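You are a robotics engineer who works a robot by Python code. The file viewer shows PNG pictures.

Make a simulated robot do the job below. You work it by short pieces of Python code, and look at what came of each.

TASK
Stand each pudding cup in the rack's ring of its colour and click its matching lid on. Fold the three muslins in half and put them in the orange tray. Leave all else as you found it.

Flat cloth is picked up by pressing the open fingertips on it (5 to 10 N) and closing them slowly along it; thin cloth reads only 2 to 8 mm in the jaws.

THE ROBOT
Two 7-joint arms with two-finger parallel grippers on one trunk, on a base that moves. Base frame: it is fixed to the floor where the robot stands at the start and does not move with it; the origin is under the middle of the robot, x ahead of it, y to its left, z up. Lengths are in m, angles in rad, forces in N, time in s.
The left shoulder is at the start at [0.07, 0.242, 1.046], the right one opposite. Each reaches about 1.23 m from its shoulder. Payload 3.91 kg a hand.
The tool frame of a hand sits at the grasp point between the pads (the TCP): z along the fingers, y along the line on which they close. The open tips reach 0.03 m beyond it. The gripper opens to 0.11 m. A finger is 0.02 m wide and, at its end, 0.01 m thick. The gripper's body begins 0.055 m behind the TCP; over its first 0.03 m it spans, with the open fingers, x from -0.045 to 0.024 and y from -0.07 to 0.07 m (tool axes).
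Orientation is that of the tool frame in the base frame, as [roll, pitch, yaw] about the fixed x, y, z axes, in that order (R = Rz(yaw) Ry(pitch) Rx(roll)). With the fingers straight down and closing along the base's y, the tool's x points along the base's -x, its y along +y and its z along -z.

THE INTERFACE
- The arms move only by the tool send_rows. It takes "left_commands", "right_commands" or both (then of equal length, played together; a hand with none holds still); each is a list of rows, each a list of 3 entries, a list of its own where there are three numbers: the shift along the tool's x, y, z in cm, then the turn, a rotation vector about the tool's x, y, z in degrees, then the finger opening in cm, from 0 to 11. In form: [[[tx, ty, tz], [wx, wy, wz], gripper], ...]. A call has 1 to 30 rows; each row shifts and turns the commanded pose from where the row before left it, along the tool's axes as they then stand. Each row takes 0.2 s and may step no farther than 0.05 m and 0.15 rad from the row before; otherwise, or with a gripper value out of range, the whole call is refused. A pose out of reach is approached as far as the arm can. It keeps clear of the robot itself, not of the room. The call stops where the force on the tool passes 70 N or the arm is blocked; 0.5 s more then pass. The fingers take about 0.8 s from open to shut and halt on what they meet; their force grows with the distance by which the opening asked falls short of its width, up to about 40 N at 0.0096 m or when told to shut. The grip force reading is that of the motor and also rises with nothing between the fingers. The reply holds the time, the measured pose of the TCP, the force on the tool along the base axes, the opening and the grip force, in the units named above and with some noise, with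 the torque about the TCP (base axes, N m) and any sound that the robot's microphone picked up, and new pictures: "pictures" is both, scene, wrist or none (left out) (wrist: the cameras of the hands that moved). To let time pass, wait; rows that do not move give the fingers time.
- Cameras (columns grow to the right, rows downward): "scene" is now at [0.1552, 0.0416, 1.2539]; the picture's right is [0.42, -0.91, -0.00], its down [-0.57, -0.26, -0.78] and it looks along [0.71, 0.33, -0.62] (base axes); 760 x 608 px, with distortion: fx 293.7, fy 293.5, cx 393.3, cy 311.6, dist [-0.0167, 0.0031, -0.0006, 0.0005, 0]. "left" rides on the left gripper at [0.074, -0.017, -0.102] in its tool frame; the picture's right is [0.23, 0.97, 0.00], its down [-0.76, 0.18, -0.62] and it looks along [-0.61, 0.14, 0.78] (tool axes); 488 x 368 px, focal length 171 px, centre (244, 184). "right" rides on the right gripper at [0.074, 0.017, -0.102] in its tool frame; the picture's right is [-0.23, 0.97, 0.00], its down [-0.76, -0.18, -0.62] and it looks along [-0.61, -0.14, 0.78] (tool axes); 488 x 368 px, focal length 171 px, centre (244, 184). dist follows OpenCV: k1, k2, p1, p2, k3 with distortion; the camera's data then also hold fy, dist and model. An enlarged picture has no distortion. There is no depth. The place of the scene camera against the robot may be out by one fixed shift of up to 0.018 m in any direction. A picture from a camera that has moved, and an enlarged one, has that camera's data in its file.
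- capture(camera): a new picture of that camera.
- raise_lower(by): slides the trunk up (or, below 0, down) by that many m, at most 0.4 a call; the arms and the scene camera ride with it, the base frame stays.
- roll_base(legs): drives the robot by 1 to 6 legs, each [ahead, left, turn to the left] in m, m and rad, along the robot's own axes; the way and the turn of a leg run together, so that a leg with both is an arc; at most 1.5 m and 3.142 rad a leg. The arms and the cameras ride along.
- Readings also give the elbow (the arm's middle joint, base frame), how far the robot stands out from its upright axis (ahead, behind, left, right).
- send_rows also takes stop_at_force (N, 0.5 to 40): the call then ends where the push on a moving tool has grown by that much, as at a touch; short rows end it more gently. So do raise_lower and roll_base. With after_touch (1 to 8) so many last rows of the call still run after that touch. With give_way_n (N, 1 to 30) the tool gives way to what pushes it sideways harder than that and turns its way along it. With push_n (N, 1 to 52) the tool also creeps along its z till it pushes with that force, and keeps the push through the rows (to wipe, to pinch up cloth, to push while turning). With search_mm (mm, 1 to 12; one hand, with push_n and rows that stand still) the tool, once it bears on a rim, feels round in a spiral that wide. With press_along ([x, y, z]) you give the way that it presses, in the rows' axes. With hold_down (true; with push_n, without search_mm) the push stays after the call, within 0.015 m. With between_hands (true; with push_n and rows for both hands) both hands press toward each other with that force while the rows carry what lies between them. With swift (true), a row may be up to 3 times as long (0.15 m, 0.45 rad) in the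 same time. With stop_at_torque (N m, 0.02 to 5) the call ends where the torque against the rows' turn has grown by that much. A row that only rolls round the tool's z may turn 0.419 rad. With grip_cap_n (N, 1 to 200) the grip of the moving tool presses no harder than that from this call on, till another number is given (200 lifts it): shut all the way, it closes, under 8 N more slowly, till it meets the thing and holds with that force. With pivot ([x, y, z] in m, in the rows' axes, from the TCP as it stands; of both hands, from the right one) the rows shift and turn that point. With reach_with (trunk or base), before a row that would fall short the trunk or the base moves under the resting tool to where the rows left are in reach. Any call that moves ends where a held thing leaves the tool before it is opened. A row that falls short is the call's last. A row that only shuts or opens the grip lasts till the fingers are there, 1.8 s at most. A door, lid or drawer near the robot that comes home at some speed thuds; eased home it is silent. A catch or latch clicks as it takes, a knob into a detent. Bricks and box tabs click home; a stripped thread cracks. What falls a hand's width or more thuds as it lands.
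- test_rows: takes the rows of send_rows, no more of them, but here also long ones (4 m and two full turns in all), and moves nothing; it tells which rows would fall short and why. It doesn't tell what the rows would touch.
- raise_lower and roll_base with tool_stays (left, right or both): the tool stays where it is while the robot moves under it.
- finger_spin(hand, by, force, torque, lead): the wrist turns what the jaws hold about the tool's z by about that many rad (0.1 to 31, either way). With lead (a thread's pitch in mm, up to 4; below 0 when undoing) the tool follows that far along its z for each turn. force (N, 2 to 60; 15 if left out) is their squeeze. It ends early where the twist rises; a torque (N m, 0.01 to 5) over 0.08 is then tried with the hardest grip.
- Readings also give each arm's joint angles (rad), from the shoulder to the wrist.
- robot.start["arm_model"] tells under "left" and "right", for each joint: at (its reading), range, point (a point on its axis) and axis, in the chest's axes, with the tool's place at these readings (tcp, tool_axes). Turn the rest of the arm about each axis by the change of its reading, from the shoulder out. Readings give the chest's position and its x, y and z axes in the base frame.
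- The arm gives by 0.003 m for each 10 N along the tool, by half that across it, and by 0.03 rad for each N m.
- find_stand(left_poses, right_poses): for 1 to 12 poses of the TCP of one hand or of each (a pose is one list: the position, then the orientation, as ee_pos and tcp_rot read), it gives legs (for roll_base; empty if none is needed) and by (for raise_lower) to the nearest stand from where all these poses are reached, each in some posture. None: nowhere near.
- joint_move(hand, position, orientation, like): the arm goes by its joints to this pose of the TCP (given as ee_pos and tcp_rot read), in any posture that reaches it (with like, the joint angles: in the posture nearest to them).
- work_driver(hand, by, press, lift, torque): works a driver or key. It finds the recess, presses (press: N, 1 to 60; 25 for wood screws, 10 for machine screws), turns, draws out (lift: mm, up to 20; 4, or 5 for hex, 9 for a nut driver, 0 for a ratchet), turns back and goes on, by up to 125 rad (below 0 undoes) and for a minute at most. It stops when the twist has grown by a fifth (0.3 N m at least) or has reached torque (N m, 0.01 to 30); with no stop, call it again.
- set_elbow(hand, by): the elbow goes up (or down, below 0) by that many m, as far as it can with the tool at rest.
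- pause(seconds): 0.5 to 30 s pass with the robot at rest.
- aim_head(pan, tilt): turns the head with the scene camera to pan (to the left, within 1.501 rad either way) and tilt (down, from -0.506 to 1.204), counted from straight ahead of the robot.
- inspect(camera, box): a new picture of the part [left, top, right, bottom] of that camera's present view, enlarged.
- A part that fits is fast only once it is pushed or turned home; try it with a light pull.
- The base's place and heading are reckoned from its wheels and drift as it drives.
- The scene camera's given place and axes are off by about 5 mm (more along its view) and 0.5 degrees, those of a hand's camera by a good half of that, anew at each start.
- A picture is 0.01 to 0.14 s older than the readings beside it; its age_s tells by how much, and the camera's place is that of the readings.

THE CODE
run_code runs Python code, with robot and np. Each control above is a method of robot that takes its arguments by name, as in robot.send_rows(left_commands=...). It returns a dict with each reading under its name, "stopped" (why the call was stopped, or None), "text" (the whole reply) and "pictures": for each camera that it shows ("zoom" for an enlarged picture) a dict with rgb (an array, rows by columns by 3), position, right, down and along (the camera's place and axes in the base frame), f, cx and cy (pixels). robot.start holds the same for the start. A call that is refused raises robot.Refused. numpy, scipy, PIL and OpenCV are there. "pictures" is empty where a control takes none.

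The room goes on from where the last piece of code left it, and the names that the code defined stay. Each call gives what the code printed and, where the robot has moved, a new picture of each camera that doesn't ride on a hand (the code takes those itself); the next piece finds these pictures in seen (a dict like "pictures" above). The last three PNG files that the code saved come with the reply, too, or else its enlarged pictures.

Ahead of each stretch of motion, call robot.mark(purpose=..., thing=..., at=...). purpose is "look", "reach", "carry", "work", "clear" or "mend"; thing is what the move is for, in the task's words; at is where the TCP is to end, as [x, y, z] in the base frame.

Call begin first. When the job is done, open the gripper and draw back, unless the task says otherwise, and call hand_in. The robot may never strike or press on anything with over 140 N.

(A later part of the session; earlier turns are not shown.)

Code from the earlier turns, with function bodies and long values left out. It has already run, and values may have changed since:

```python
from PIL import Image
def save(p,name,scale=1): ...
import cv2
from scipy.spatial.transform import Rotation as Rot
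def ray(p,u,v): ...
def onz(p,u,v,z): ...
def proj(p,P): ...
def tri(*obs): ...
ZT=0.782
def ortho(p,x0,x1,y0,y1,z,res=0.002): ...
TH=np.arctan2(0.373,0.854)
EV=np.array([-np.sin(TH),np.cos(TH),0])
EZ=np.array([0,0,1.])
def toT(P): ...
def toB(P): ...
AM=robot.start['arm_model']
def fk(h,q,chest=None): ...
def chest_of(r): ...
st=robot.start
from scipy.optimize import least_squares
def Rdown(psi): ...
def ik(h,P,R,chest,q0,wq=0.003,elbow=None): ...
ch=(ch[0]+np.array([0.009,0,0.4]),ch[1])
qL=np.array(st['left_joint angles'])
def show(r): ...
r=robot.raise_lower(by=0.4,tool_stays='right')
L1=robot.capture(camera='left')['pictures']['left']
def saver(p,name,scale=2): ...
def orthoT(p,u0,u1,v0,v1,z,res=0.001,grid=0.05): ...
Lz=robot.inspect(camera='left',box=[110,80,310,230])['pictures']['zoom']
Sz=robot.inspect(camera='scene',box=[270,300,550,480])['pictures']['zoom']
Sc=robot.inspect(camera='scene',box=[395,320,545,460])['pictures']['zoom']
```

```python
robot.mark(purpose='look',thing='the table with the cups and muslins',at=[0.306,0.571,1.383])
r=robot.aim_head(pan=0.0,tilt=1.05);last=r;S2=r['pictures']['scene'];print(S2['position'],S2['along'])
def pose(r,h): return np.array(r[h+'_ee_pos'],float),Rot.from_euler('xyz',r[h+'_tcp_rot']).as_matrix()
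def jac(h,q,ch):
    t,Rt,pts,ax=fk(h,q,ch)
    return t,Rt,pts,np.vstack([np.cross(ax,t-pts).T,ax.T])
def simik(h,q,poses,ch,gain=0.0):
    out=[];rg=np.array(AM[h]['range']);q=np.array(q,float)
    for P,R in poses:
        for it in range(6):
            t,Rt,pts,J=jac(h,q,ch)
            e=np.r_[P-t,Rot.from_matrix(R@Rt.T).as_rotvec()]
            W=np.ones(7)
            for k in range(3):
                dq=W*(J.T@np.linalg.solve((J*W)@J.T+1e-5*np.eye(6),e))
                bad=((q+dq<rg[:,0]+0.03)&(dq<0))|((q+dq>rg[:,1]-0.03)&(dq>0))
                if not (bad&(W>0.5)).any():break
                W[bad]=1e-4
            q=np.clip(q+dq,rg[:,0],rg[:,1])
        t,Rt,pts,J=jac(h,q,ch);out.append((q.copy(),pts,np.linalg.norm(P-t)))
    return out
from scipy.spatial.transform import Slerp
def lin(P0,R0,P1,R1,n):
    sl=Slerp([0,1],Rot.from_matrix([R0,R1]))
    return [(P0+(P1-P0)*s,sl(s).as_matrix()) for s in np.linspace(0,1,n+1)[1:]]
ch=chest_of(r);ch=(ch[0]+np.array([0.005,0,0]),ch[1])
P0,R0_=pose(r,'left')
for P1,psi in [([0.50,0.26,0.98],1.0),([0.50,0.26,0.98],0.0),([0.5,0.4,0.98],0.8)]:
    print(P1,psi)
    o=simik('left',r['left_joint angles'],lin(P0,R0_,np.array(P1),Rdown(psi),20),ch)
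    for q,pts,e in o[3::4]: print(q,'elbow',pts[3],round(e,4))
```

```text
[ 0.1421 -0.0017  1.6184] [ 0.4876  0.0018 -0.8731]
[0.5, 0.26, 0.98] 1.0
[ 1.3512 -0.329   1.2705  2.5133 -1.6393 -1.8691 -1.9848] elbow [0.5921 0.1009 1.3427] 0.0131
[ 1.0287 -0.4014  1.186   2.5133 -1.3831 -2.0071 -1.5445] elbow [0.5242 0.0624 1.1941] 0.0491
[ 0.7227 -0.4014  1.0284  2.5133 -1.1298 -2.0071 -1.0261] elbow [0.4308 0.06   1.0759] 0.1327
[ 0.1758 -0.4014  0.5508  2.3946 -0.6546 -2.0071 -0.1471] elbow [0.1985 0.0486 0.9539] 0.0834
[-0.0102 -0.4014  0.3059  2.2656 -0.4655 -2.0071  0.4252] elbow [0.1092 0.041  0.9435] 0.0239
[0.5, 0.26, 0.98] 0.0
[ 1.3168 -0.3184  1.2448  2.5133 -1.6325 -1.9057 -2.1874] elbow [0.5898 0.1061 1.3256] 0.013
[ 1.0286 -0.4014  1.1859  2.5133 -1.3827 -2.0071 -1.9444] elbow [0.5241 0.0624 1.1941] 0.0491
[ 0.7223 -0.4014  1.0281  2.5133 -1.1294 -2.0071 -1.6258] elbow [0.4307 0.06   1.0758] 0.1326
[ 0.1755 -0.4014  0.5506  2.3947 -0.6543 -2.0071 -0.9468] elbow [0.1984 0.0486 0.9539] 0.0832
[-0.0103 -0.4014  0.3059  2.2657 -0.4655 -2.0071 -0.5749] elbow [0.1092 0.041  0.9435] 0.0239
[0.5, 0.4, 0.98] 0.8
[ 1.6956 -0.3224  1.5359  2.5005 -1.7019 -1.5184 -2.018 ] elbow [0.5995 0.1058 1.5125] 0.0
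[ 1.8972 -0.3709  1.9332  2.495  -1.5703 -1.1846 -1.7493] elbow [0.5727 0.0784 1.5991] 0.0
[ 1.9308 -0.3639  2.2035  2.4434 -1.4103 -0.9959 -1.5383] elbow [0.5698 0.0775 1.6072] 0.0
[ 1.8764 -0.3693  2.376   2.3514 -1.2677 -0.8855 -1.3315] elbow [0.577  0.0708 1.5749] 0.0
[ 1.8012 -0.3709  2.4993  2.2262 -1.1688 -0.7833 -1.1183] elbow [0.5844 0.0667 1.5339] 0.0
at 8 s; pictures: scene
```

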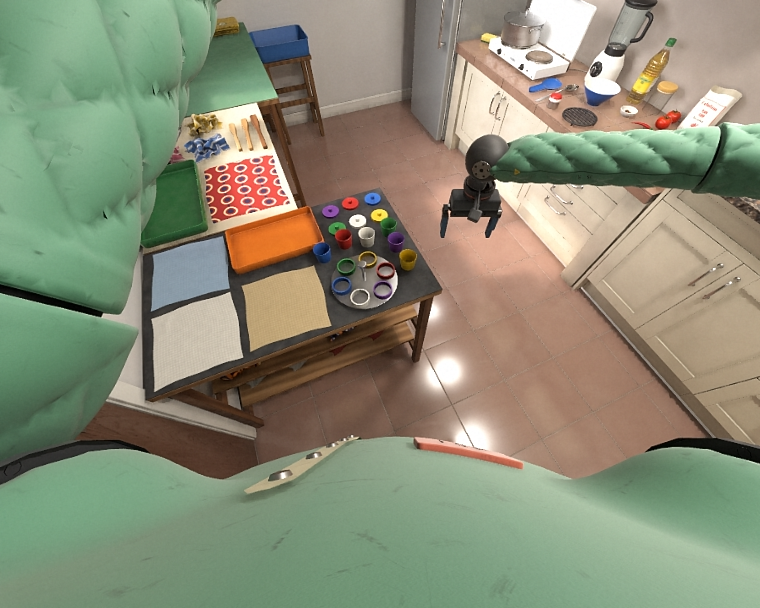

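```python
def chestT(ub,vb,hd,z):
    Rz=Rot.from_euler('z',TH+hd).as_matrix()
    return toB([ub,vb,0])+Rz@np.array([0.018,0,z]),Rz
def swivel_set(h,P,R,ch,flip=False):
    _,_,p0,_=fk(h,np.zeros(7),ch);S=p0[1];W=P-R[:,2]*0.19
    d=np.linalg.norm(W-S);a,b=0.542,0.501
    if d>a+b-0.005:return []
    n=(W-S)/d;x=(a*a-b*b+d*d)/(2*d);rad=np.sqrt(a*a-x*x)
    dn=-EZ+n*n[2];dn/=np.linalg.norm(dn);out=np.cross(n,dn)*(1 if h=='left' else -1)
    res=[]
    for phi in range(-120,121,15):
        E=S+n*x+rad*(np.cos(np.radians(phi))*dn+np.sin(np.radians(phi))*out)
        f=(W-E)/b;wp=np.degrees(np.arccos(f@R[:,2]))
        El=(E-ch[0])@ch[1]
        ok=wp<112 and (El[1]*(1 if h=='left' else -1))>0.06 and not(El[0]<0.22 and abs(El[1])<0.22) and toT(E)[1]<0.86
        if ok:res.append(phi)
    return res
tests={'white pinch':(0.15,0.865,0.81),'white lift':(0.15,0.865,0.96),'blue pinch':(0.425,0.86,0.81),'blue lift':(0.425,0.86,0.98),'yel pinch':(0.15,0.595,0.81),'yel lift':(0.15,0.595,0.96),'tray high':(0.36,0.553,0.99),'tray far':(0.50,0.553,0.83)}
for stand in [(-0.41,0.44,0,1.445),(-0.41,0.44,0,1.49),(-0.41,0.33,0,1.445),(-0.41,0.33,0.3,1.445),(-0.41,0.25,0.5,1.445),(-0.41,0.25,0.5,1.35)]:
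    ch=chestT(*stand);print(stand)
    for k,p in tests.items():
        pr=np.array(p)-[0,0.17,0]
        Sr=fk('right',np.zeros(7),ch)[2][1];Sl=fk('left',np.zeros(7),ch)[2][1]
        print('  ',k,swivel_set('left',toB(p),Rdown(TH+np.pi/2),ch),'dL %.2f dR %.2f'%(np.linalg.norm(toB(p)+0.19*EZ-Sl),np.linalg.norm(toB(pr)+0.19*EZ-Sr)))
```

```text
(-0.41, 0.44, 0, 1.445)
   white pinch [-120, 0, 15] dL 0.68 dR 0.82
   white lift [] dL 0.59 dR 0.75
   blue pinch [-120, -105, -90, -75, -60, -45, -30, -15, 0, 15] dL 0.90 dR 1.01
   blue lift [-120, -45, -30, -15, 0, 15] dL 0.82 dR 0.94
   yel pinch [0, 15] dL 0.66 dR 0.69
   yel lift [] dL 0.57 dR 0.61
   tray high [30] dL 0.75 dR 0.76
   tray far [-30, -15, 0, 15, 30, 45, 60, 75, 90, 105, 120] dL 0.94 dR 0.95
(-0.41, 0.44, 0, 1.49)
   white pinch [-120, 0, 15] dL 0.71 dR 0.85
   white lift [15] dL 0.62 dR 0.77
   blue pinch [-120, -105, -90, -75, -60, -45, -30, -15, 0, 15] dL 0.92 dR 1.03
   blue lift [-120, -60, -45, -30, -15, 0, 15] dL 0.84 dR 0.96
   yel pinch [0, 15] dL 0.69 dR 0.72
   yel lift [] dL 0.60 dR 0.63
   tray high [-15, 0, 15, 30] dL 0.77 dR 0.78
   tray far [-30, -15, 0, 15, 30, 45, 60, 75, 90, 105, 120] dL 0.96 dR 0.97
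(-0.41, 0.33, 0, 1.445)
   white pinch [-120, -105, -90, -60, -45, -30, 0, 15, 30] dL 0.72 dR 0.89
   white lift [-120, -105, -45, -30, 30] dL 0.64 dR 0.83
   blue pinch [-120, -105, -90, -75, -60, -45, -30, -15, 0, 15, 30, 45] dL 0.92 dR 1.06
   blue lift [-120, -105, -90, -75, -60, -45, -30, -15, 0, 15, 30] dL 0.85 dR 1.01
   yel pinch [0, 15, 30] dL 0.66 dR 0.74
   yel lift [] dL 0.57 dR 0.66
   tray high [30, 45] dL 0.74 dR 0.80
   tray far [-45, -30, -15, 0, 15, 30, 45, 60, 75, 90, 105, 120] dL 0.93 dR 0.98
(-0.41, 0.33, 0.3, 1.445)
   white pinch [-30, 0, 15, 30] dL 0.77 dR 0.84
   white lift [-30, 30] dL 0.69 dR 0.77
   blue pinch [-120, -105, -90, -75, -60, -45, -30, -15, 0, 15, 30, 45] dL 0.98 dR 1.00
   blue lift [-45, -30, -15, 0, 15, 30] dL 0.92 dR 0.93
   yel pinch [0, 15, 30, 45] dL 0.71 dR 0.68
   yel lift [30] dL 0.63 dR 0.59
   tray high [-15, 0, 15, 30, 45, 60, 120] dL 0.81 dR 0.73
   tray far [-15, 0, 15, 30, 45, 60, 75, 90, 105, 120] dL 1.00 dR 0.91
(-0.41, 0.25, 0.5, 1.445)
   white pinch [-30, -15, 0, 15, 30, 45] dL 0.84 dR 0.85
   white lift [-30, -15, 15, 30] dL 0.77 dR 0.78
   blue pinch [] dL 1.05 dR 1.00
   blue lift [-45, -30, -15, 0, 15, 30, 45, 60, 75, 90, 105, 120] dL 0.99 dR 0.94
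   yel pinch [15, 30, 45, 60] dL 0.76 dR 0.68
   yel lift [30, 45] dL 0.68 dR 0.59
   tray high [0, 15, 30, 45, 60, 75, 90, 105, 120] dL 0.86 dR 0.71
   tray far [] dL 1.05 dR 0.90
(-0.41, 0.25, 0.5, 1.35)
   white pinch [-30, -15, 0, 15, 30, 45] dL 0.79 dR 0.80
   white lift [] dL 0.74 dR 0.75
   blue pinch [-120, -105, -90, -75, -60, -45, -30, -15, 0, 15, 30, 45, 60, 75, 90, 105, 120] dL 1.02 dR 0.96
   blue lift [-30, -15, 0, 15, 30, 45, 60, 75, 120] dL 0.97 dR 0.91
   yel pinch [15, 30, 45] dL 0.71 dR 0.62
   yel lift [45] dL 0.65 dR 0.55
   tray high [30, 45, 60, 75, 90, 105, 120] dL 0.84 dR 0.68
   tray far [15, 30, 45, 60, 75, 90, 105, 120] dL 1.01 dR 0.85
at 8 s; pictures: none, as the robot has not moved
```

```python
from scipy.interpolate import PchipInterpolator, CubicSpline
def rows_from(P0,R0,poses,grips):
    rows=[];P,R=P0,R0
    for (Pn,Rn),g in zip(poses,grips):
        t=R.T@(Pn-P);w=Rot.from_matrix(R.T@Rn).as_rotvec()
        rows.append([[round(float(x)*100,4) for x in t],[round(float(np.degrees(x)),4) for x in w],round(float(g),3)])
        P,R=Pn,Rn
    return rows
def dense(W,rad=0.05):
    # polyline with rounded corners
    W=[np.array(w,float) for w in W];pts=[W[0]]
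    for i in range(1,len(W)-1):
        a,b,c=W[i-1],W[i],W[i+1];la,lc=np.linalg.norm(b-a),np.linalg.norm(c-b)
        rr=rad[i-1] if hasattr(rad,'__len__') else rad
        ra=min(rr,la*(1 if i==1 else .5));rc=min(rr,lc*(1 if i==len(W)-2 else .5))
        p=b+(a-b)/max(la,1e-9)*ra;q=b+(c-b)/max(lc,1e-9)*rc
        for s in np.linspace(0,1,15):pts.append((1-s)**2*p+2*s*(1-s)*b+s*s*q)
    pts.append(W[-1]);pts=np.array(pts)
    L=np.r_[0,np.cumsum(np.linalg.norm(np.diff(pts,axis=0),axis=1)+1e-9)]
    return pts,L
def prof(n,e0=0.25,e1=0.3):
    t=np.linspace(0,1,401);v=np.minimum(1,np.minimum((t+0.02)/max(e0,1e-3),(1.02-t)/max(e1,1e-3)))
    s=np.r_[0,np.cumsum((v[1:]+v[:-1])/2)];s/=s[-1]
    return np.interp(np.linspace(0,1,n+1),t,s)[1:]
def path(P0,R0,W,R1,step=0.04,rad=0.05,rot=(0,1),n=None,e0=0.25,e1=0.3,wmax=0.14):
    pts,L=dense([P0]+list(W),rad);sl=Slerp([0,1],Rot.from_matrix([R0,R1]));ang=Rot.from_matrix(R0.T@R1).magnitude()
    for m in ([n] if n else range(2,61)):
        s=prof(m,e0,e1);a=np.clip((s-rot[0])/(rot[1]-rot[0]),0,1)
        if np.diff(np.r_[0,s]).max()*L[-1]<=step and np.diff(np.r_[0,a]).max()*ang<=wmax:break
    return [(np.array([np.interp(x*L[-1],L,pts[:,k]) for k in range(3)]),sl(y).as_matrix()) for x,y in zip(s,a)]
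def RT_(psi,tilt=0):
    return Rot.from_rotvec(-np.radians(tilt)*EV).as_matrix()@Rdown(TH+np.radians(psi))
P0,R0_=pose(last,'left')
Pp=toB([0.15,0.76,0.94]);Rp=RT_(90,20)
ps=path(P0,R0_,[toB([0.10,0.76,1.25]),Pp],Rp,rad=0.15,rot=(0.15,1))
rows=rows_from(P0,R0_,ps,[11]*len(ps));print(len(rows))
print(robot.test_rows(left_commands=rows)['text'])
ch=chest_of(last);ch=(ch[0]+np.array([0.005,0,0]),ch[1])
o=simik('left',last['left_joint angles'],ps,ch)
for (q,pts,e),(P,R) in list(zip(o,ps))[::3]: print(q,'elbow',toT(pts[3]),'wrist',toT(pts[5]),round(e,4),'cam',toT(P+R@[0.1,-0.017,-0.1])[1].round(3),toT(P+R@[0.024,0.07,-0.06])[1].round(3),toT(P+R@[-0.045,0.07,-0.06])[1].round(3))
```

```text
23
every row is in reach
[ 1.8195 -0.2193  1.405   2.4568 -1.8941 -1.5168 -2.2508] elbow [0.0402 0.347  1.5838] wrist [-0.0574  0.8378  1.5699] 0.0 cam 0.863 0.912 0.884
[ 1.773  -0.2646  1.4668  2.4289 -1.8175 -1.5223 -2.1702] elbow [0.0326 0.3242 1.5565] wrist [-0.0243  0.8214  1.5426] 0.0 cam 0.846 0.895 0.868
[ 1.7    -0.3123  1.5708  2.3649 -1.6548 -1.5518 -1.7978] elbow [0.0241 0.3006 1.5137] wrist [0.0278 0.8006 1.4882] 0.0 cam 0.796 0.868 0.858
[ 1.6389 -0.3285  1.698   2.3047 -1.4436 -1.5307 -1.3344] elbow [0.0217 0.2921 1.4769] wrist [0.0634 0.7872 1.4157] 0.0 cam 0.74 0.839 0.855
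[ 1.587  -0.3201  1.8444  2.2495 -1.2213 -1.4431 -0.933 ] elbow [0.0247 0.2945 1.4444] wrist [0.0798 0.7789 1.3309] 0.0 cam 0.697 0.808 0.849
[ 1.5403 -0.2886  2.0006  2.1885 -1.0039 -1.3129 -0.5925] elbow [0.033  0.3069 1.4143] wrist [0.0812 0.7737 1.2401] 0.0 cam 0.673 0.779 0.838
[ 1.5053 -0.25    2.1327  2.1119 -0.8361 -1.1718 -0.3254] elbow [0.0421 0.3227 1.3914] wrist [0.0828 0.7658 1.1619] 0.0 cam 0.662 0.751 0.819
[ 1.4889 -0.2258  2.1972  2.0638 -0.7598 -1.0922 -0.1997] elbow [0.0476 0.333  1.3806] wrist [0.0848 0.7606 1.1228] 0.0 cam 0.66 0.737 0.806
at 8 s; pictures: scene
```

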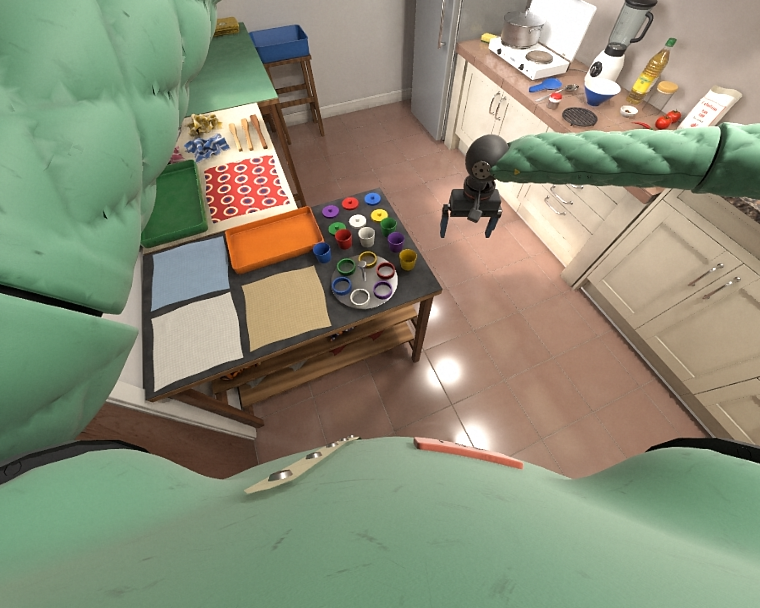

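```python
M0=robot.inspect(camera='scene',box=[130,200,350,410])['pictures']['zoom']
C0pic=robot.inspect(camera='scene',box=[295,180,445,320])['pictures']['zoom']
rows=rows_from(P0,R0_,ps,np.linspace(11,4.5,len(ps)))
robot.mark(purpose='reach',thing='the muslins (waiting pose, clear of the wall)',at=list(Pp))
r=robot.send_rows(left_commands=rows);last=r;show(r)
print('target',Pp,Rot.from_matrix(Rp).as_euler('xyz'),'elbowT',toT(r['left_elbow']))
```

```text
clock 13.2
stopped None
left_ee_pos [0.5315, 0.5842, 0.9416]
left_tcp_rot [-2.789, 0.002, -1.155]
left_ft_force [-0.4, 0.1, 0.0]
left_grip_width 0.045
left_joint angles [1.494, -0.218, 2.203, 2.066, -0.744, -1.093, -0.197]
left_elbow [0.601, 0.155, 1.384]
right_ee_pos [0.7147, -0.1941, 1.0394]
right_tcp_rot [3.14, -0.002, -3.142]
right_ft_force [0.0, -0.3, 0.1]
right_grip_width 0.11
right_joint angles [1.422, 0.81, -1.791, 1.894, -1.785, 1.292, -2.014]
right_elbow [0.464, -0.609, 1.38]
robot x, y, heading [0.0002, 0.003, -0.001]
chest position [0.0144, -0.0019, 1.4463]
trunk travel left (down, up) [-0.891, 0.049]
target [0.5323 0.5825 0.94  ] [-2.7925  0.     -1.159 ] elbowT [0.0419 0.3407 1.384 ]
at 13 s; pictures: scene, 024_zoom.png, 025_zoom.png
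```

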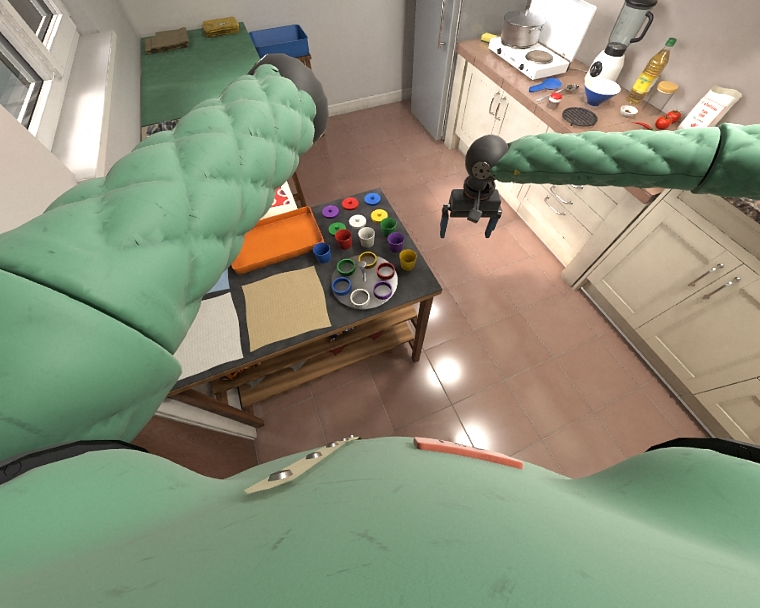

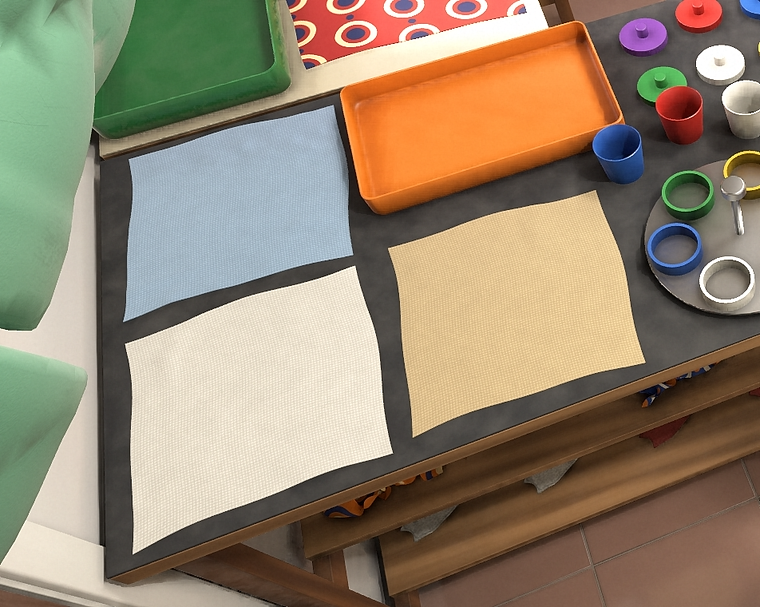

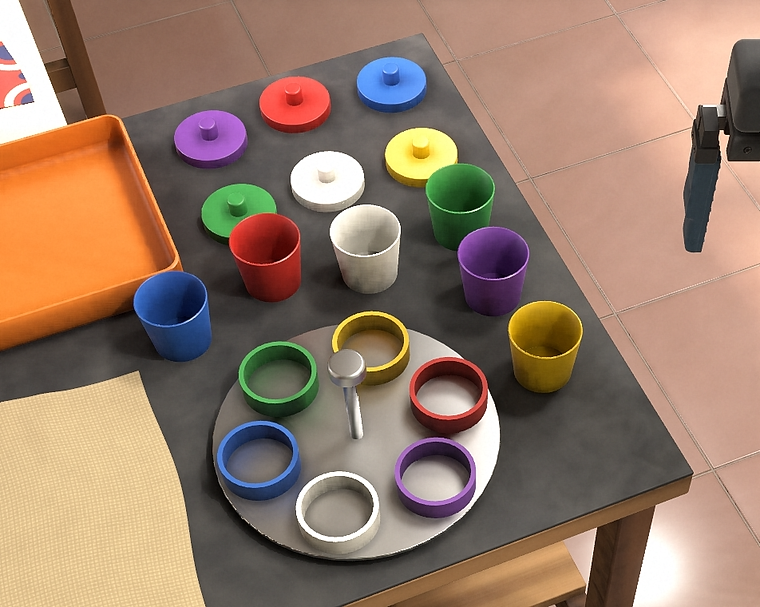

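```python
def chs(r):
    c=chest_of(r);return (c[0]+c[1]@np.array([0.005,0,0]),c[1])
def nullpath(h,q,ch,sign,n=60,ds=0.06):
    q=np.array(q,float);P,R,_,_=fk(h,q,ch);out=[];prev=None
    for i in range(n):
        t,Rt,pts,J=jac(h,q,ch);nv=np.linalg.svd(J)[2][-1]
        if prev is None:
            if (fk(h,q+1e-3*nv,ch)[2][3][2]-pts[3][2])*sign<0:nv=-nv
        elif nv@prev<0:nv=-nv
        prev=nv;q=q+ds*nv
        for k in range(3):
            t,Rt,pts,J=jac(h,q,ch);q=q+np.linalg.pinv(J)@np.r_[P-t,Rot.from_matrix(R@Rt.T).as_rotvec()]
        out.append((q.copy(),pts))
    return out
o=nullpath('left',last['left_joint angles'],chs(last),-1,70)
for q,pts in o[::4]:print(q,pts[3],toT(pts[3]))
```

```text
[ 1.4656 -0.2376  2.1735  2.066  -0.7386 -1.1176 -0.1669] [0.6075 0.1442 1.3696] [0.0435 0.3282 1.3696]
[ 1.3468 -0.3065  2.0505  2.066  -0.7103 -1.2128 -0.0501] [0.5884 0.11   1.313 ] [0.0123 0.3045 1.313 ]
[ 1.2209 -0.359   1.9207  2.066  -0.6727 -1.3019  0.0629] [0.5626 0.0845 1.2568] [-0.0216  0.2915  1.2568]
[ 1.0903 -0.3943  1.7863  2.066  -0.6273 -1.3842  0.174 ] [0.5312 0.0675 1.2023] [-0.0571  0.2885  1.2023]
[ 0.957  -0.4125  1.6495  2.066  -0.5747 -1.4595  0.2849] [0.4951 0.0589 1.1503] [-0.0936  0.295   1.1503]
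[ 0.8234 -0.4138  1.5124  2.066  -0.5151 -1.5277  0.3976] [0.4552 0.0583 1.1015] [-0.1304  0.3105  1.1015]
[ 0.6916 -0.3984  1.3771  2.066  -0.4485 -1.5885  0.5138] [0.412  0.0656 1.0564] [-0.1671  0.3345  1.0564]
[ 0.5636 -0.3669  1.2456  2.0659 -0.3747 -1.6413  0.6347] [0.366  0.0807 1.0157] [-0.2032  0.3667  1.0157]
[ 0.4414 -0.3198  1.1196  2.0659 -0.2937 -1.6851  0.7614] [0.318  0.1036 0.98  ] [-0.238   0.4069  0.98  ]
[ 0.3265 -0.258   1.0008  2.0659 -0.2059 -1.7187  0.8939] [0.2688 0.1341 0.9504] [-0.2709  0.4546  0.9504]
[ 0.2199 -0.1828  0.8899  2.0659 -0.1124 -1.7405  1.0318] [0.2195 0.172  0.9279] [-0.301   0.509   0.9279]
[ 0.1219 -0.0955  0.7873  2.0659 -0.0149 -1.7495  1.1739] [0.1713 0.2165 0.9133] [-0.3273  0.5691  0.9133]
[ 0.0322  0.0027  0.6926  2.0659  0.0846 -1.7445  1.3187] [0.1255 0.2671 0.9074] [-0.349   0.6337  0.9074]
[-0.0496  0.1105  0.605   2.066   0.1839 -1.725   1.4647] [0.0835 0.3225 0.911 ] [-0.3653  0.7014  0.911 ]
[-0.1244  0.2271  0.5236  2.066   0.2808 -1.6908  1.6102] [0.0466 0.3818 0.9244] [-0.3754  0.7704  0.9244]
[-0.1929  0.3516  0.4472  2.066   0.3731 -1.6421  1.7539] [0.0162 0.4432 0.9478] [-0.3787  0.8389  0.9478]
[-0.2555  0.4831  0.3749  2.066   0.4588 -1.5798  1.8949] [-0.0064  0.5051  0.9811] [-0.3746  0.9047  0.9811]
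[-0.3127  0.6206  0.3054  2.066   0.5363 -1.5049  2.0326] [-0.02    0.5655  1.0238] [-0.3629  0.9654  1.0238]
at 13 s; pictures: none, as the robot has not moved
```

```python
P0,R0_=pose(last,'left')
for p in [(0.12,0.80,0.94),(0.10,0.82,0.94),(0.12,0.84,0.94),(0.07,0.82,0.94)]:
    ps=path(P0,R0_,[toB(p)],Rp)
    q=simik('left',last['left_joint angles'],ps,chs(last))[-1][0]
    o=nullpath('left',q,chs(last),-1,60)
    Q=np.array([a for a,b in o]);E=np.array([b[3] for a,b in o])
    print(p,'q2min',Q[:,1].min().round(3),'q6min',Q[:,5].min().round(3),'start z',E[0,2].round(3),'lowest',E[E[:,2].argmin()],toT(E[E[:,2].argmin()]))
```

```text
(0.12, 0.8, 0.94) q2min -0.368 q6min -1.764 start z 1.348 lowest [0.1023 0.2672 0.906 ] [-0.3702  0.6432  0.906 ]
(0.1, 0.82, 0.94) q2min -0.344 q6min -1.775 start z 1.337 lowest [0.0949 0.2594 0.9054] [-0.3802  0.639   0.9054]
(0.12, 0.84, 0.94) q2min -0.294 q6min -1.775 start z 1.336 lowest [0.1143 0.2765 0.9071] [-0.3556  0.6468  0.9071]
(0.07, 0.82, 0.94) q2min -0.363 q6min -1.782 start z 1.327 lowest [0.0749 0.2408 0.9049] [-0.4059  0.6299  0.9049]
at 13 s; pictures: none, as the robot has not moved
```

```python
Pp=toB([0.12,0.825,0.94])
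ps=path(P0,R0_,[Pp],Rp,step=0.025)
robot.mark(purpose='reach',thing='the muslins (waiting pose, elbow down clear of the wall)',at=list(Pp))
r=robot.send_rows(left_commands=rows_from(P0,R0_,ps,[4.5]*len(ps)));print(r['left_elbow'],r['stopped'])
r=robot.set_elbow(hand='left',by=-(r['left_elbow'][2]-0.915));last=r;print(r['text']);print(toT(r['left_elbow']))
```

```text
[0.604, 0.211, 1.36] None
Traceback (most recent call last):
  File "code14", line 6, in <module>
    r=robot.set_elbow(hand='left',by=-(r['left_elbow'][2]-0.915));last=r;print(r['text']);print(toT(r['left_elbow']))
Refused: -0.44500000000000006 is not a number from -0.4 to 0.4
at 14 s; pictures: scene
```

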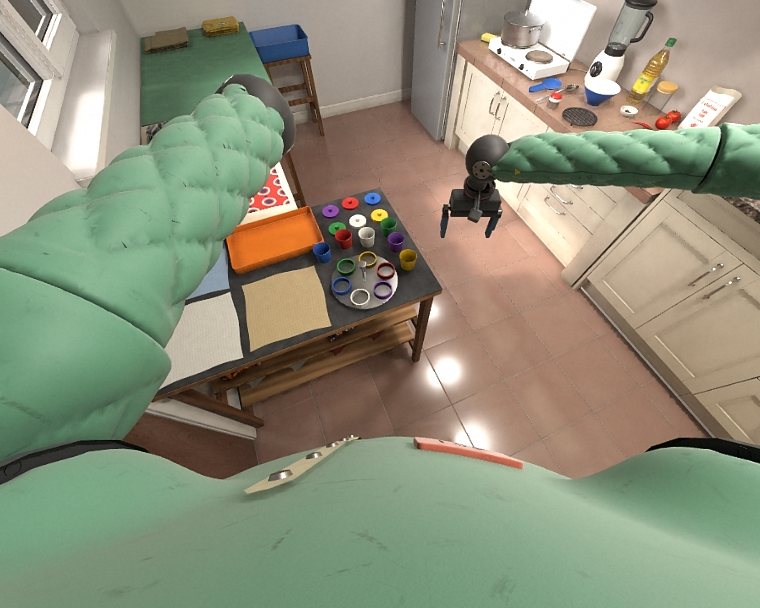

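```python
r=robot.set_elbow(hand='left',by=-0.4);last=r;print(r['left_elbow'],r['left_joint angles'],r['stopped'],r['clock'])
if r['left_elbow'][2]<0.99 and r['stopped'] is None:
    r=robot.set_elbow(hand='left',by=-(r['left_elbow'][2]-0.913));last=r
print(r['text']);print(toT(r['left_elbow']))
```

```text
[0.488, 0.112, 1.126] [0.923, -0.311, 1.681, 2.075, -0.534, -1.55, 0.197] None 16.4
clock: 16.4
left_ee_pos: [0.4791, 0.6304, 0.9403]
left_tcp_rot: [-2.794, -0.003, -1.164]
left_ft_force: [-0.1, 0.2, 0.0]
left_ft_torque: [-0.04, 0.0, -0.03]
left_grip_width: 0.045
left_gripper_force: 0.0
left_joint angles: [0.923, -0.311, 1.681, 2.075, -0.534, -1.55, 0.197]
left_elbow: [0.488, 0.112, 1.126]
left hand out of reach, approached as far as the arm can: row 1
right_ee_pos: [0.7144, -0.1941, 1.0397]
right_tcp_rot: [3.14, -0.002, -3.142]
right_ft_force: [0.1, 0.0, 0.0]
right_ft_torque: [0.01, 0.01, 0.0]
right_grip_width: 0.11
right_gripper_force: 0.1
right_joint angles: [1.424, 0.808, -1.791, 1.892, -1.784, 1.293, -2.016]
right_elbow: [0.464, -0.609, 1.379]
trunk travel left (down, up): [-0.891, 0.049]
robot x, y, heading: [0.0002, 0.003, -0.001]
stands out: [0.77, 0.27, 0.67, 0.7]
chest position: [0.0129, -0.002, 1.4453]
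chest axes: [[1.0, -0.0002, -0.0089], [0.0002, 1.0, 0.0013], [0.0089, -0.0013, 1.0]]
head pan, tilt: [0.002, 1.052]
[-0.0789  0.3465  1.126 ]
at 16 s; pictures: scene
```

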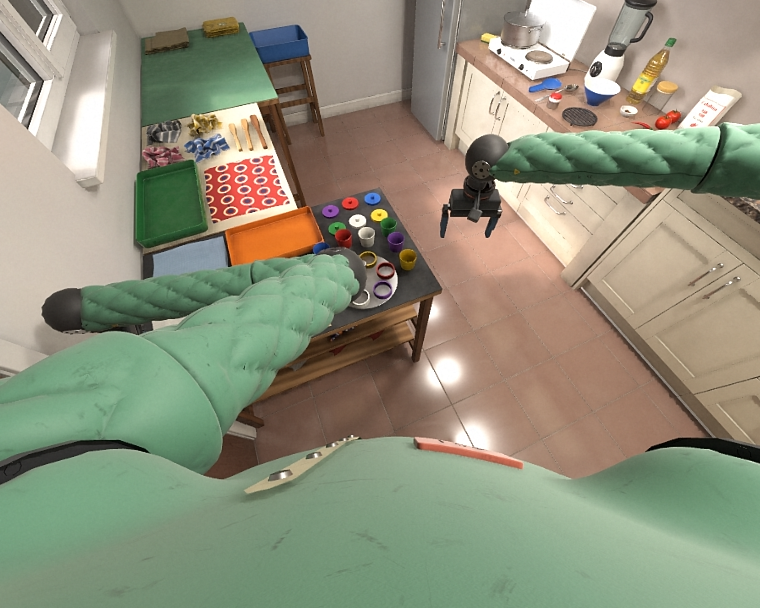

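```python
try:
    r=robot.set_elbow(hand='left',by=-0.213);last=r
    print(r['text']);print(toT(r['left_elbow']))
except robot.Refused as e: print('refused',e)
```

```text
clock: 16.9
left_ee_pos: [0.4792, 0.6302, 0.9398]
left_tcp_rot: [-2.793, -0.003, -1.164]
left_ft_force: [-0.1, 0.2, 0.2]
left_ft_torque: [-0.04, 0.01, -0.03]
left_grip_width: 0.045
left_gripper_force: 0.1
left_joint angles: [0.925, -0.311, 1.682, 2.075, -0.532, -1.55, 0.195]
left_elbow: [0.488, 0.112, 1.126]
left hand out of reach, approached as far as the arm can: row 1
right_ee_pos: [0.7147, -0.1941, 1.0393]
right_tcp_rot: [3.14, -0.002, -3.142]
right_ft_force: [0.1, 0.0, 0.0]
right_ft_torque: [0.0, 0.02, -0.01]
right_grip_width: 0.11
right_gripper_force: 0.1
right_joint angles: [1.422, 0.808, -1.791, 1.892, -1.784, 1.293, -2.016]
right_elbow: [0.464, -0.609, 1.379]
trunk travel left (down, up): [-0.891, 0.049]
robot x, y, heading: [0.0002, 0.003, -0.001]
stands out: [0.78, 0.27, 0.67, 0.7]
chest position: [0.0134, -0.002, 1.4452]
chest axes: [[1.0, -0.0001, -0.0093], [0.0002, 1.0, 0.0014], [0.0093, -0.0014, 1.0]]
head pan, tilt: [0.002, 1.052]
[-0.0789  0.3465  1.126 ]
at 17 s; pictures: scene
```

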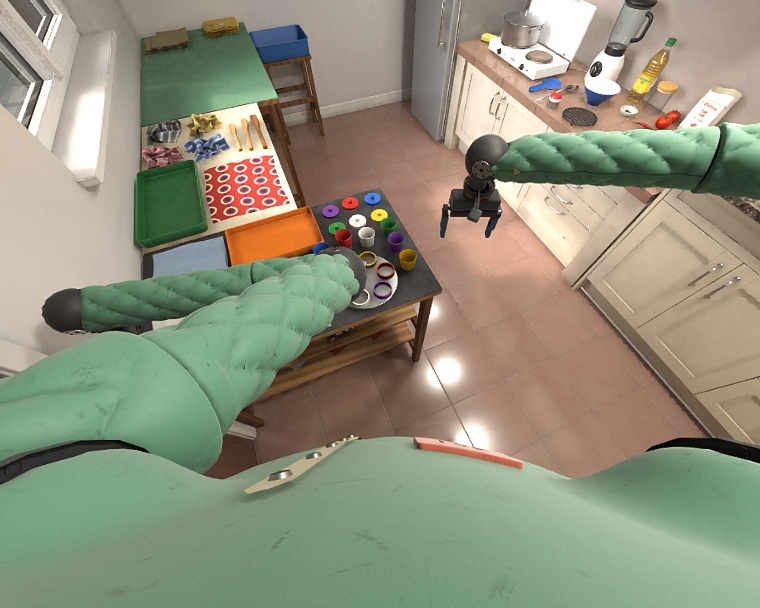

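```python
qL=np.array(last['left_joint angles']);ch=chs(last)
ST=(-0.41,0.36,0.2)
def rel_to_stand(Pt,R):
    Rz=Rot.from_euler('z',TH+ST[2]).as_matrix();return Rz.T@(toB(Pt)-toB([ST[0],ST[1],0])),Rz.T@R
for Pt,tilt,ey in [((0.08,0.74,0.96),25,0.30),((0.05,0.76,0.97),25,0.30)]:
    P,R=rel_to_stand(Pt,RT_(90,tilt))
    q,e=ik('left',P,R,ch,np.array([0.1,0.1,0,1.9,0,-1.7,1.4]),elbow=np.array([0.12,ey,0.91]));print(P,q,e)
    for s in np.linspace(0,1,9):
        t,Rt,pts,_=fk('left',qL+(q-qL)*s,ch)
        print('  ',round(s,2),'tcp',toT(t),'wrist',toT(pts[5]),'elbow',pts[3],toT(pts[3])[1].round(3))
```

```text
[0.5557 0.2751 0.96  ] [-0.1608  0.0891  0.0611  2.2667  0.1933 -1.6778  1.4088] 6.160450167251938e-05
   0.0 tcp [0.1212 0.8249 0.944 ] wrist [0.0548 0.827  1.122 ] elbow [0.4966 0.1114 1.1259] 0.343
   0.12 tcp [0.1476 0.868  1.0012] wrist [0.0646 0.8463 1.1708] elbow [0.4589 0.138  1.0735] 0.382
   0.25 tcp [0.1758 0.8768 1.0547] wrist [0.0772 0.8408 1.2131] elbow [0.4135 0.1633 1.0266] 0.423
   0.38 tcp [0.202  0.852  1.0946] wrist [0.0896 0.8128 1.2427] elbow [0.3611 0.1874 0.9862] 0.466
   0.5 tcp [0.2199 0.7981 1.1128] wrist [0.0977 0.7661 1.2549] elbow [0.3027 0.2102 0.9532] 0.511
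   0.62 tcp [0.221  0.7226 1.1052] wrist [0.096  0.7065 1.2475] elbow [0.2391 0.2319 0.9281] 0.556
   0.75 tcp [0.197  0.6354 1.0725] wrist [0.0791 0.6403 1.2214] elbow [0.1716 0.2526 0.9119] 0.602
   0.88 tcp [0.1407 0.5473 1.0205] wrist [0.0422 0.5744 1.1808] elbow [0.1012 0.2726 0.9052] 0.649
   1.0 tcp [0.0485 0.4689 0.96  ] wrist [-0.0173  0.5148  1.1323] elbow [0.0293 0.2922 0.9085] 0.695
[0.5303 0.3006 0.97  ] [-0.1977  0.0733  0.1358  2.3164  0.2246 -1.7019  1.3503] 7.631222790352478e-05
   0.0 tcp [0.1212 0.8249 0.944 ] wrist [0.0548 0.827  1.122 ] elbow [0.4966 0.1114 1.1259] 0.343
   0.12 tcp [0.1406 0.8694 0.9974] wrist [0.0586 0.8478 1.1675] elbow [0.4568 0.1369 1.0716] 0.382
   0.25 tcp [0.1628 0.8811 1.0479] wrist [0.0658 0.8451 1.2074] elbow [0.4089 0.1614 1.0234] 0.423
   0.38 tcp [0.1842 0.8608 1.0861] wrist [0.074  0.821  1.2357] elbow [0.3538 0.1847 0.9822] 0.467
   0.5 tcp [0.1987 0.8126 1.1044] wrist [0.0789 0.7795 1.2481] elbow [0.2925 0.2068 0.9489] 0.512
   0.62 tcp [0.1984 0.7432 1.0988] wrist [0.0755 0.7255 1.2427] elbow [0.2261 0.2279 0.9244] 0.558
   0.75 tcp [0.175  0.6618 1.0701] wrist [0.0587 0.6651 1.2204] elbow [0.1558 0.2481 0.9093] 0.604
   0.88 tcp [0.1219 0.5784 1.0239] wrist [0.0243 0.6042 1.1849] elbow [0.083  0.2675 0.9045] 0.651
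   1.0 tcp [0.0354 0.5025 0.97  ] wrist [-0.0303  0.5484  1.1423] elbow [0.0091 0.2865 0.9102] 0.698
at 17 s; pictures: none, as the robot has not moved
```

```python
for Pt,tilt,ey in [((0.10,0.62,0.95),25,0.30),((0.14,0.62,0.94),20,0.30),((0.14,0.62,0.94),20,0.26),((0.18,0.66,0.94),20,0.28)]:
    P,R=rel_to_stand(Pt,RT_(90,tilt))
    q,e=ik('left',P,R,ch,np.array([0.1,0.1,0,1.9,0,-1.7,1.4]),elbow=np.array([0.12,ey,0.91]));print(Pt,P,q,round(e,4))
    T=np.array([toT(fk('left',qL+(q-qL)*s,ch)[0]) for s in np.linspace(0,1,21)])
    W=np.array([toT(fk('left',qL+(q-qL)*s,ch)[2][5]) for s in np.linspace(0,1,21)])
    print('  max v',T[:,1].max().round(3),W[:,1].max().round(3),'max z',T[:,2].max().round(3),'end',T[-1],'elbow',fk('left',q,ch)[2][3])
```

```text
(0.1, 0.62, 0.95) [0.5515 0.1535 0.95  ] [-0.1395  0.1273 -0.2379  2.2541  0.0585 -1.6511  1.6627] 0.0001
  max v 0.871 0.841 max z 1.151 end [-0.0041  0.3591  0.95  ] elbow [0.04   0.3018 0.9086]
(0.14, 0.62, 0.94) [0.5907 0.1455 0.94  ] [-0.0416  0.1006 -0.2421  2.1503  0.0672 -1.7354  1.6561] 0.0
  max v 0.859 0.838 max z 1.146 end [0.0287 0.3362 0.94  ] elbow [0.0926 0.2873 0.9059]
(0.14, 0.62, 0.94) [0.5907 0.1455 0.94  ] [-0.0553  0.0397 -0.2019  2.1503  0.0252 -1.7385  1.5882] 0.0
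  max v 0.855 0.836 max z 1.127 end [0.0287 0.3362 0.94  ] elbow [0.0854 0.2558 0.9041]
(0.18, 0.66, 0.94) [0.6378 0.1768 0.94  ] [ 0.0217  0.0574 -0.1453  2.0699  0.0765 -1.7327  1.5514] 0.0
  max v 0.853 0.836 max z 1.128 end [0.0844 0.346  0.94  ] elbow [0.1274 0.2675 0.9066]
at 17 s; pictures: none, as the robot has not moved
```

```python
P,R=rel_to_stand((0.17,0.68,0.95),RT_(90,20))
q,e=ik('left',P,R,ch,np.array([0.1,0.1,0,1.9,0,-1.7,1.4]),elbow=np.array([0.12,0.26,0.91]))
T=np.array([fk('left',qL+(q-qL)*s,ch)[0] for s in np.linspace(0,1,21)]);d=T[-1]-T[0];d/=np.linalg.norm(d)
dev=np.linalg.norm(np.cross(T-T[0],d),axis=1).max();print(q,'dev',dev,'maxv',toT(T)[:,1].max())
robot.mark(purpose='reach',thing='the muslins (waiting pose, elbow down clear of the wall)',at=list(P))
try:
    r=robot.joint_move(hand='left',position=[float(x) for x in P],orientation=[float(x) for x in Rot.from_matrix(R).as_euler('xyz')],like=[float(x) for x in q]);last=r;print(r['text'])
except robot.Refused as e:print('refused',e)
```

```text
[ 0.0116  0.0298 -0.0824  2.0975  0.0704 -1.7584  1.4837] dev 0.23516735975878886 maxv 0.8521043602939145
clock: 22.6
left_ee_pos: [0.6321, 0.1986, 0.9498]
left_tcp_rot: [-2.798, 0.002, -1.768]
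left_ft_force: [-0.4, 0.4, 0.2]
left_ft_torque: [-0.05, -0.02, -0.03]
left_grip_width: 0.045
left_gripper_force: 0.0
left_joint angles: [0.159, 0.52, -0.468, 2.101, 0.414, -1.63, 2.021]
left_elbow: [0.178, 0.497, 0.981]
right_ee_pos: [0.7147, -0.1936, 1.0394]
right_tcp_rot: [3.14, -0.002, -3.142]
right_ft_force: [0.0, -0.1, -0.1]
right_ft_torque: [0.01, 0.0, 0.0]
right_grip_width: 0.11
right_gripper_force: 0.1
right_joint angles: [1.421, 0.806, -1.791, 1.887, -1.784, 1.292, -2.019]
right_elbow: [0.465, -0.608, 1.379]
trunk travel left (down, up): [-0.891, 0.049]
robot x, y, heading: [0.0002, 0.003, -0.001]
stands out: [0.78, 0.27, 0.59, 0.7]
chest position: [0.0116, -0.0008, 1.4462]
chest axes: [[1.0, -0.0001, -0.008], [0.0001, 1.0, 0.0006], [0.008, -0.0006, 1.0]]
head pan, tilt: [0.002, 1.052]
at 23 s; pictures: scene
```

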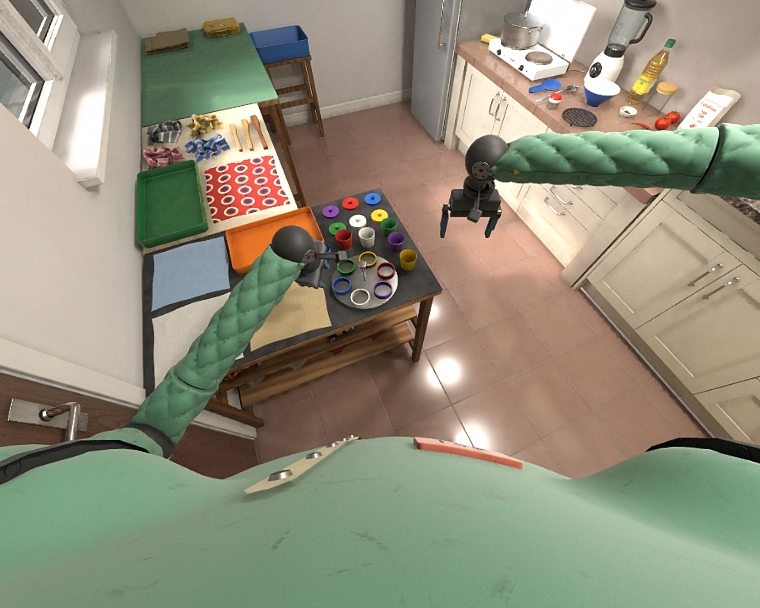

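```python
print(toT(last['left_elbow']))
q=robot.inspect(camera='scene',box=[0,340,200,490])['pictures']['zoom'];save(q,'h.png')
r=robot.set_elbow(hand='left',by=-0.072);last=r;show(r);print(toT(r['left_elbow']),[l for l in r['text'].split('\n') if 'reach' in l or 'sound' in l])
q=robot.inspect(camera='scene',box=[0,340,200,490])['pictures']['zoom'];save(q,'h2.png')
```

```text
[-0.2089  0.8234  0.981 ]
clock 24.2
stopped None
left_ee_pos [0.6317, 0.1978, 0.9499]
left_tcp_rot [-2.796, 0.002, -1.77]
left_ft_force [-0.3, 0.2, 0.1]
left_grip_width 0.045
left_joint angles [0.03, 0.141, -0.155, 2.101, 0.154, -1.749, 1.604]
left_elbow [0.122, 0.313, 0.912]
right_ee_pos [0.7145, -0.1947, 1.0393]
right_tcp_rot [3.14, -0.002, -3.142]
right_ft_force [-0.2, -0.2, 0.1]
right_grip_width 0.11
right_joint angles [1.421, 0.805, -1.791, 1.887, -1.782, 1.292, -2.019]
right_elbow [0.465, -0.607, 1.379]
robot x, y, heading [0.0002, 0.003, -0.001]
chest position [0.0109, -0.0033, 1.4462]
trunk travel left (down, up) [-0.891, 0.049]
[-0.3338  0.6772  0.912 ] []
at 24 s; pictures: scene, h.png, h2.png
```

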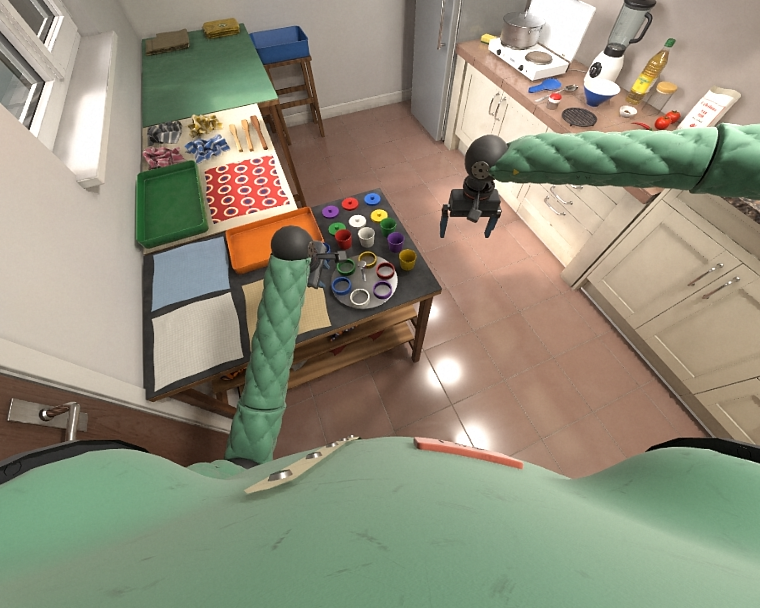

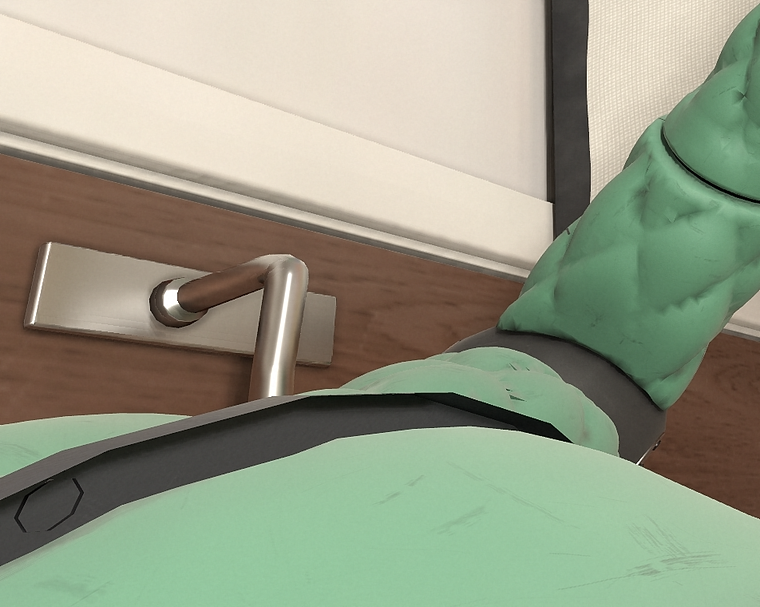

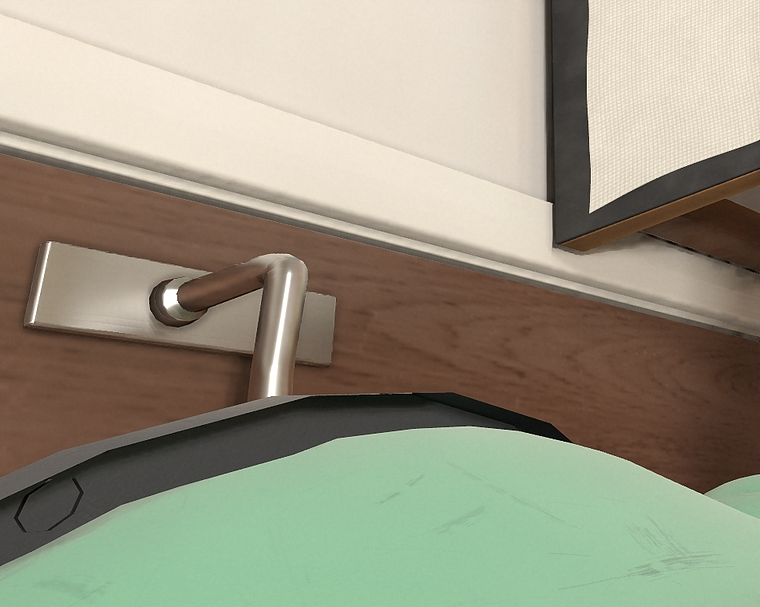

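```python
x,y,h=last['robot x, y, heading'];tb=toB([ST[0],ST[1],0]);th=TH+ST[2]-h
d=Rot.from_euler('z',-h-th/2).as_matrix()@(tb-[x,y,0])/(np.sin(th/2)/(th/2));print(tb,d,th)
robot.mark(purpose='reach',thing='the blue pudding cup',at=list(toB([0.33,0.31,1.04])))
r=robot.roll_base(legs=[[float(d[0]),float(d[1]),float(th)]]);last=r;show(r)
print(toT(r['left_ee_pos']),toT(r['right_ee_pos']),toT(r['left_elbow']),toT([*r['robot x, y, heading'][:2],0]))
Ra=robot.capture(camera='right')['pictures']['right'];saver(Ra,'r.png')
```

```text
[ 0.1792 -0.0082  0.    ] [ 0.17   -0.0655  0.    ] 0.6127960023505948
clock 26.5
stopped None
left_ee_pos [0.5934, 0.5036, 0.9511]
left_tcp_rot [-2.794, 0.004, -1.18]
left_ft_force [-0.4, 0.3, 0.0]
left_grip_width 0.045
left_joint angles [0.028, 0.143, -0.157, 2.105, 0.152, -1.751, 1.607]
left_elbow [0.107, 0.317, 0.912]
right_ee_pos [0.8806, 0.2234, 1.0411]
right_tcp_rot [3.14, 0.0, -2.552]
right_ft_force [0.1, 0.1, 0.1]
right_grip_width 0.11
right_joint angles [1.422, 0.808, -1.791, 1.89, -1.784, 1.293, -2.016]
right_elbow [0.905, -0.258, 1.38]
robot x, y, heading [0.1794, -0.0105, 0.591]
chest position [0.19, -0.0084, 1.4463]
trunk travel left (down, up) [-0.892, 0.048]
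[0.1744 0.6632 0.9511] [0.3255 0.2915 1.0411] [-0.346   0.6869  0.912 ] [-0.4107  0.3578  0.    ]
at 26 s; pictures: scene, r.png
```

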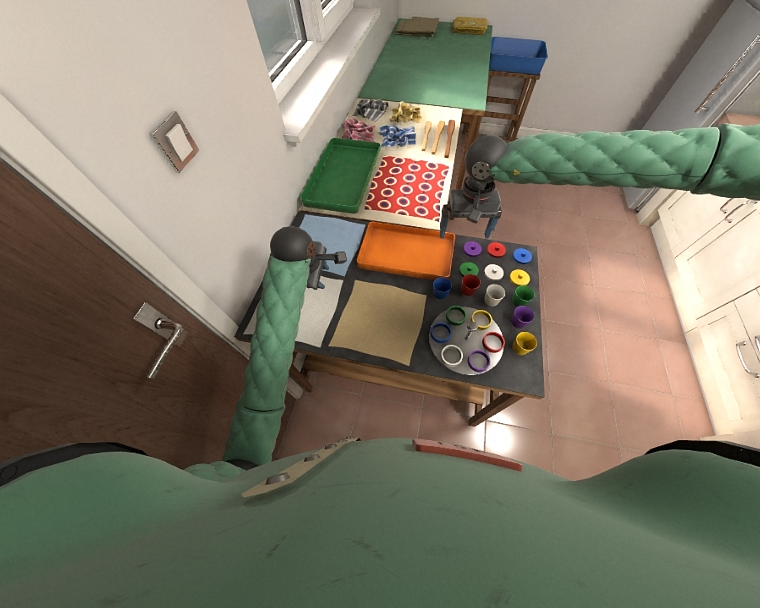

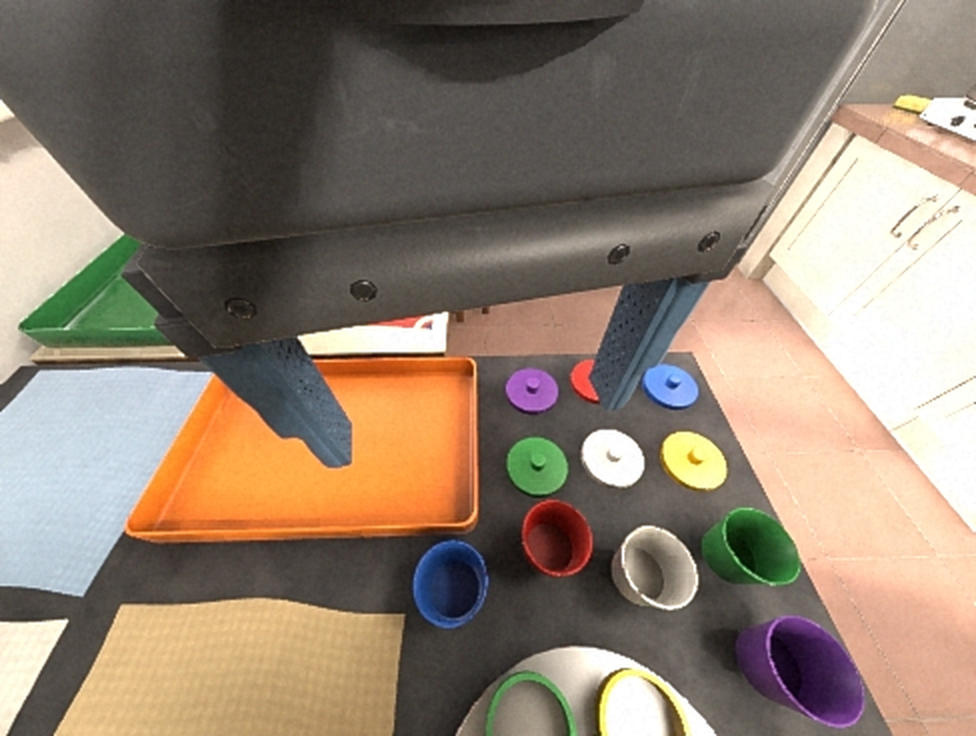

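```python
VIEWS=[]
def insp(cam,box,tag=None,keep=True):
    p=robot.inspect(camera=cam,box=[int(b) for b in box])['pictures']['zoom'];p=dict(p);p['cam']=cam;p['tag']=tag;p['rgb']=np.asarray(p['rgb']).astype(np.uint8)
    if cam!='scene':p['tool']=pose(last,cam)
    if keep:VIEWS.append(p)
    return p
a=insp('scene',[420,285,550,389],0);b=insp('scene',[420,225,550,329],0)
c=insp('right',[40,50,290,200],0);d=insp('right',[40,0,290,120],0)
save(a,'a.png');save(b,'b.png');saver(c,'c.png',1.6)
print(a['f'],c['f'],c['rgb'].shape)
```

```text
1703.8 334.6 (368, 488, 3)
at 26 s; pictures: a.png, b.png, c.png
```

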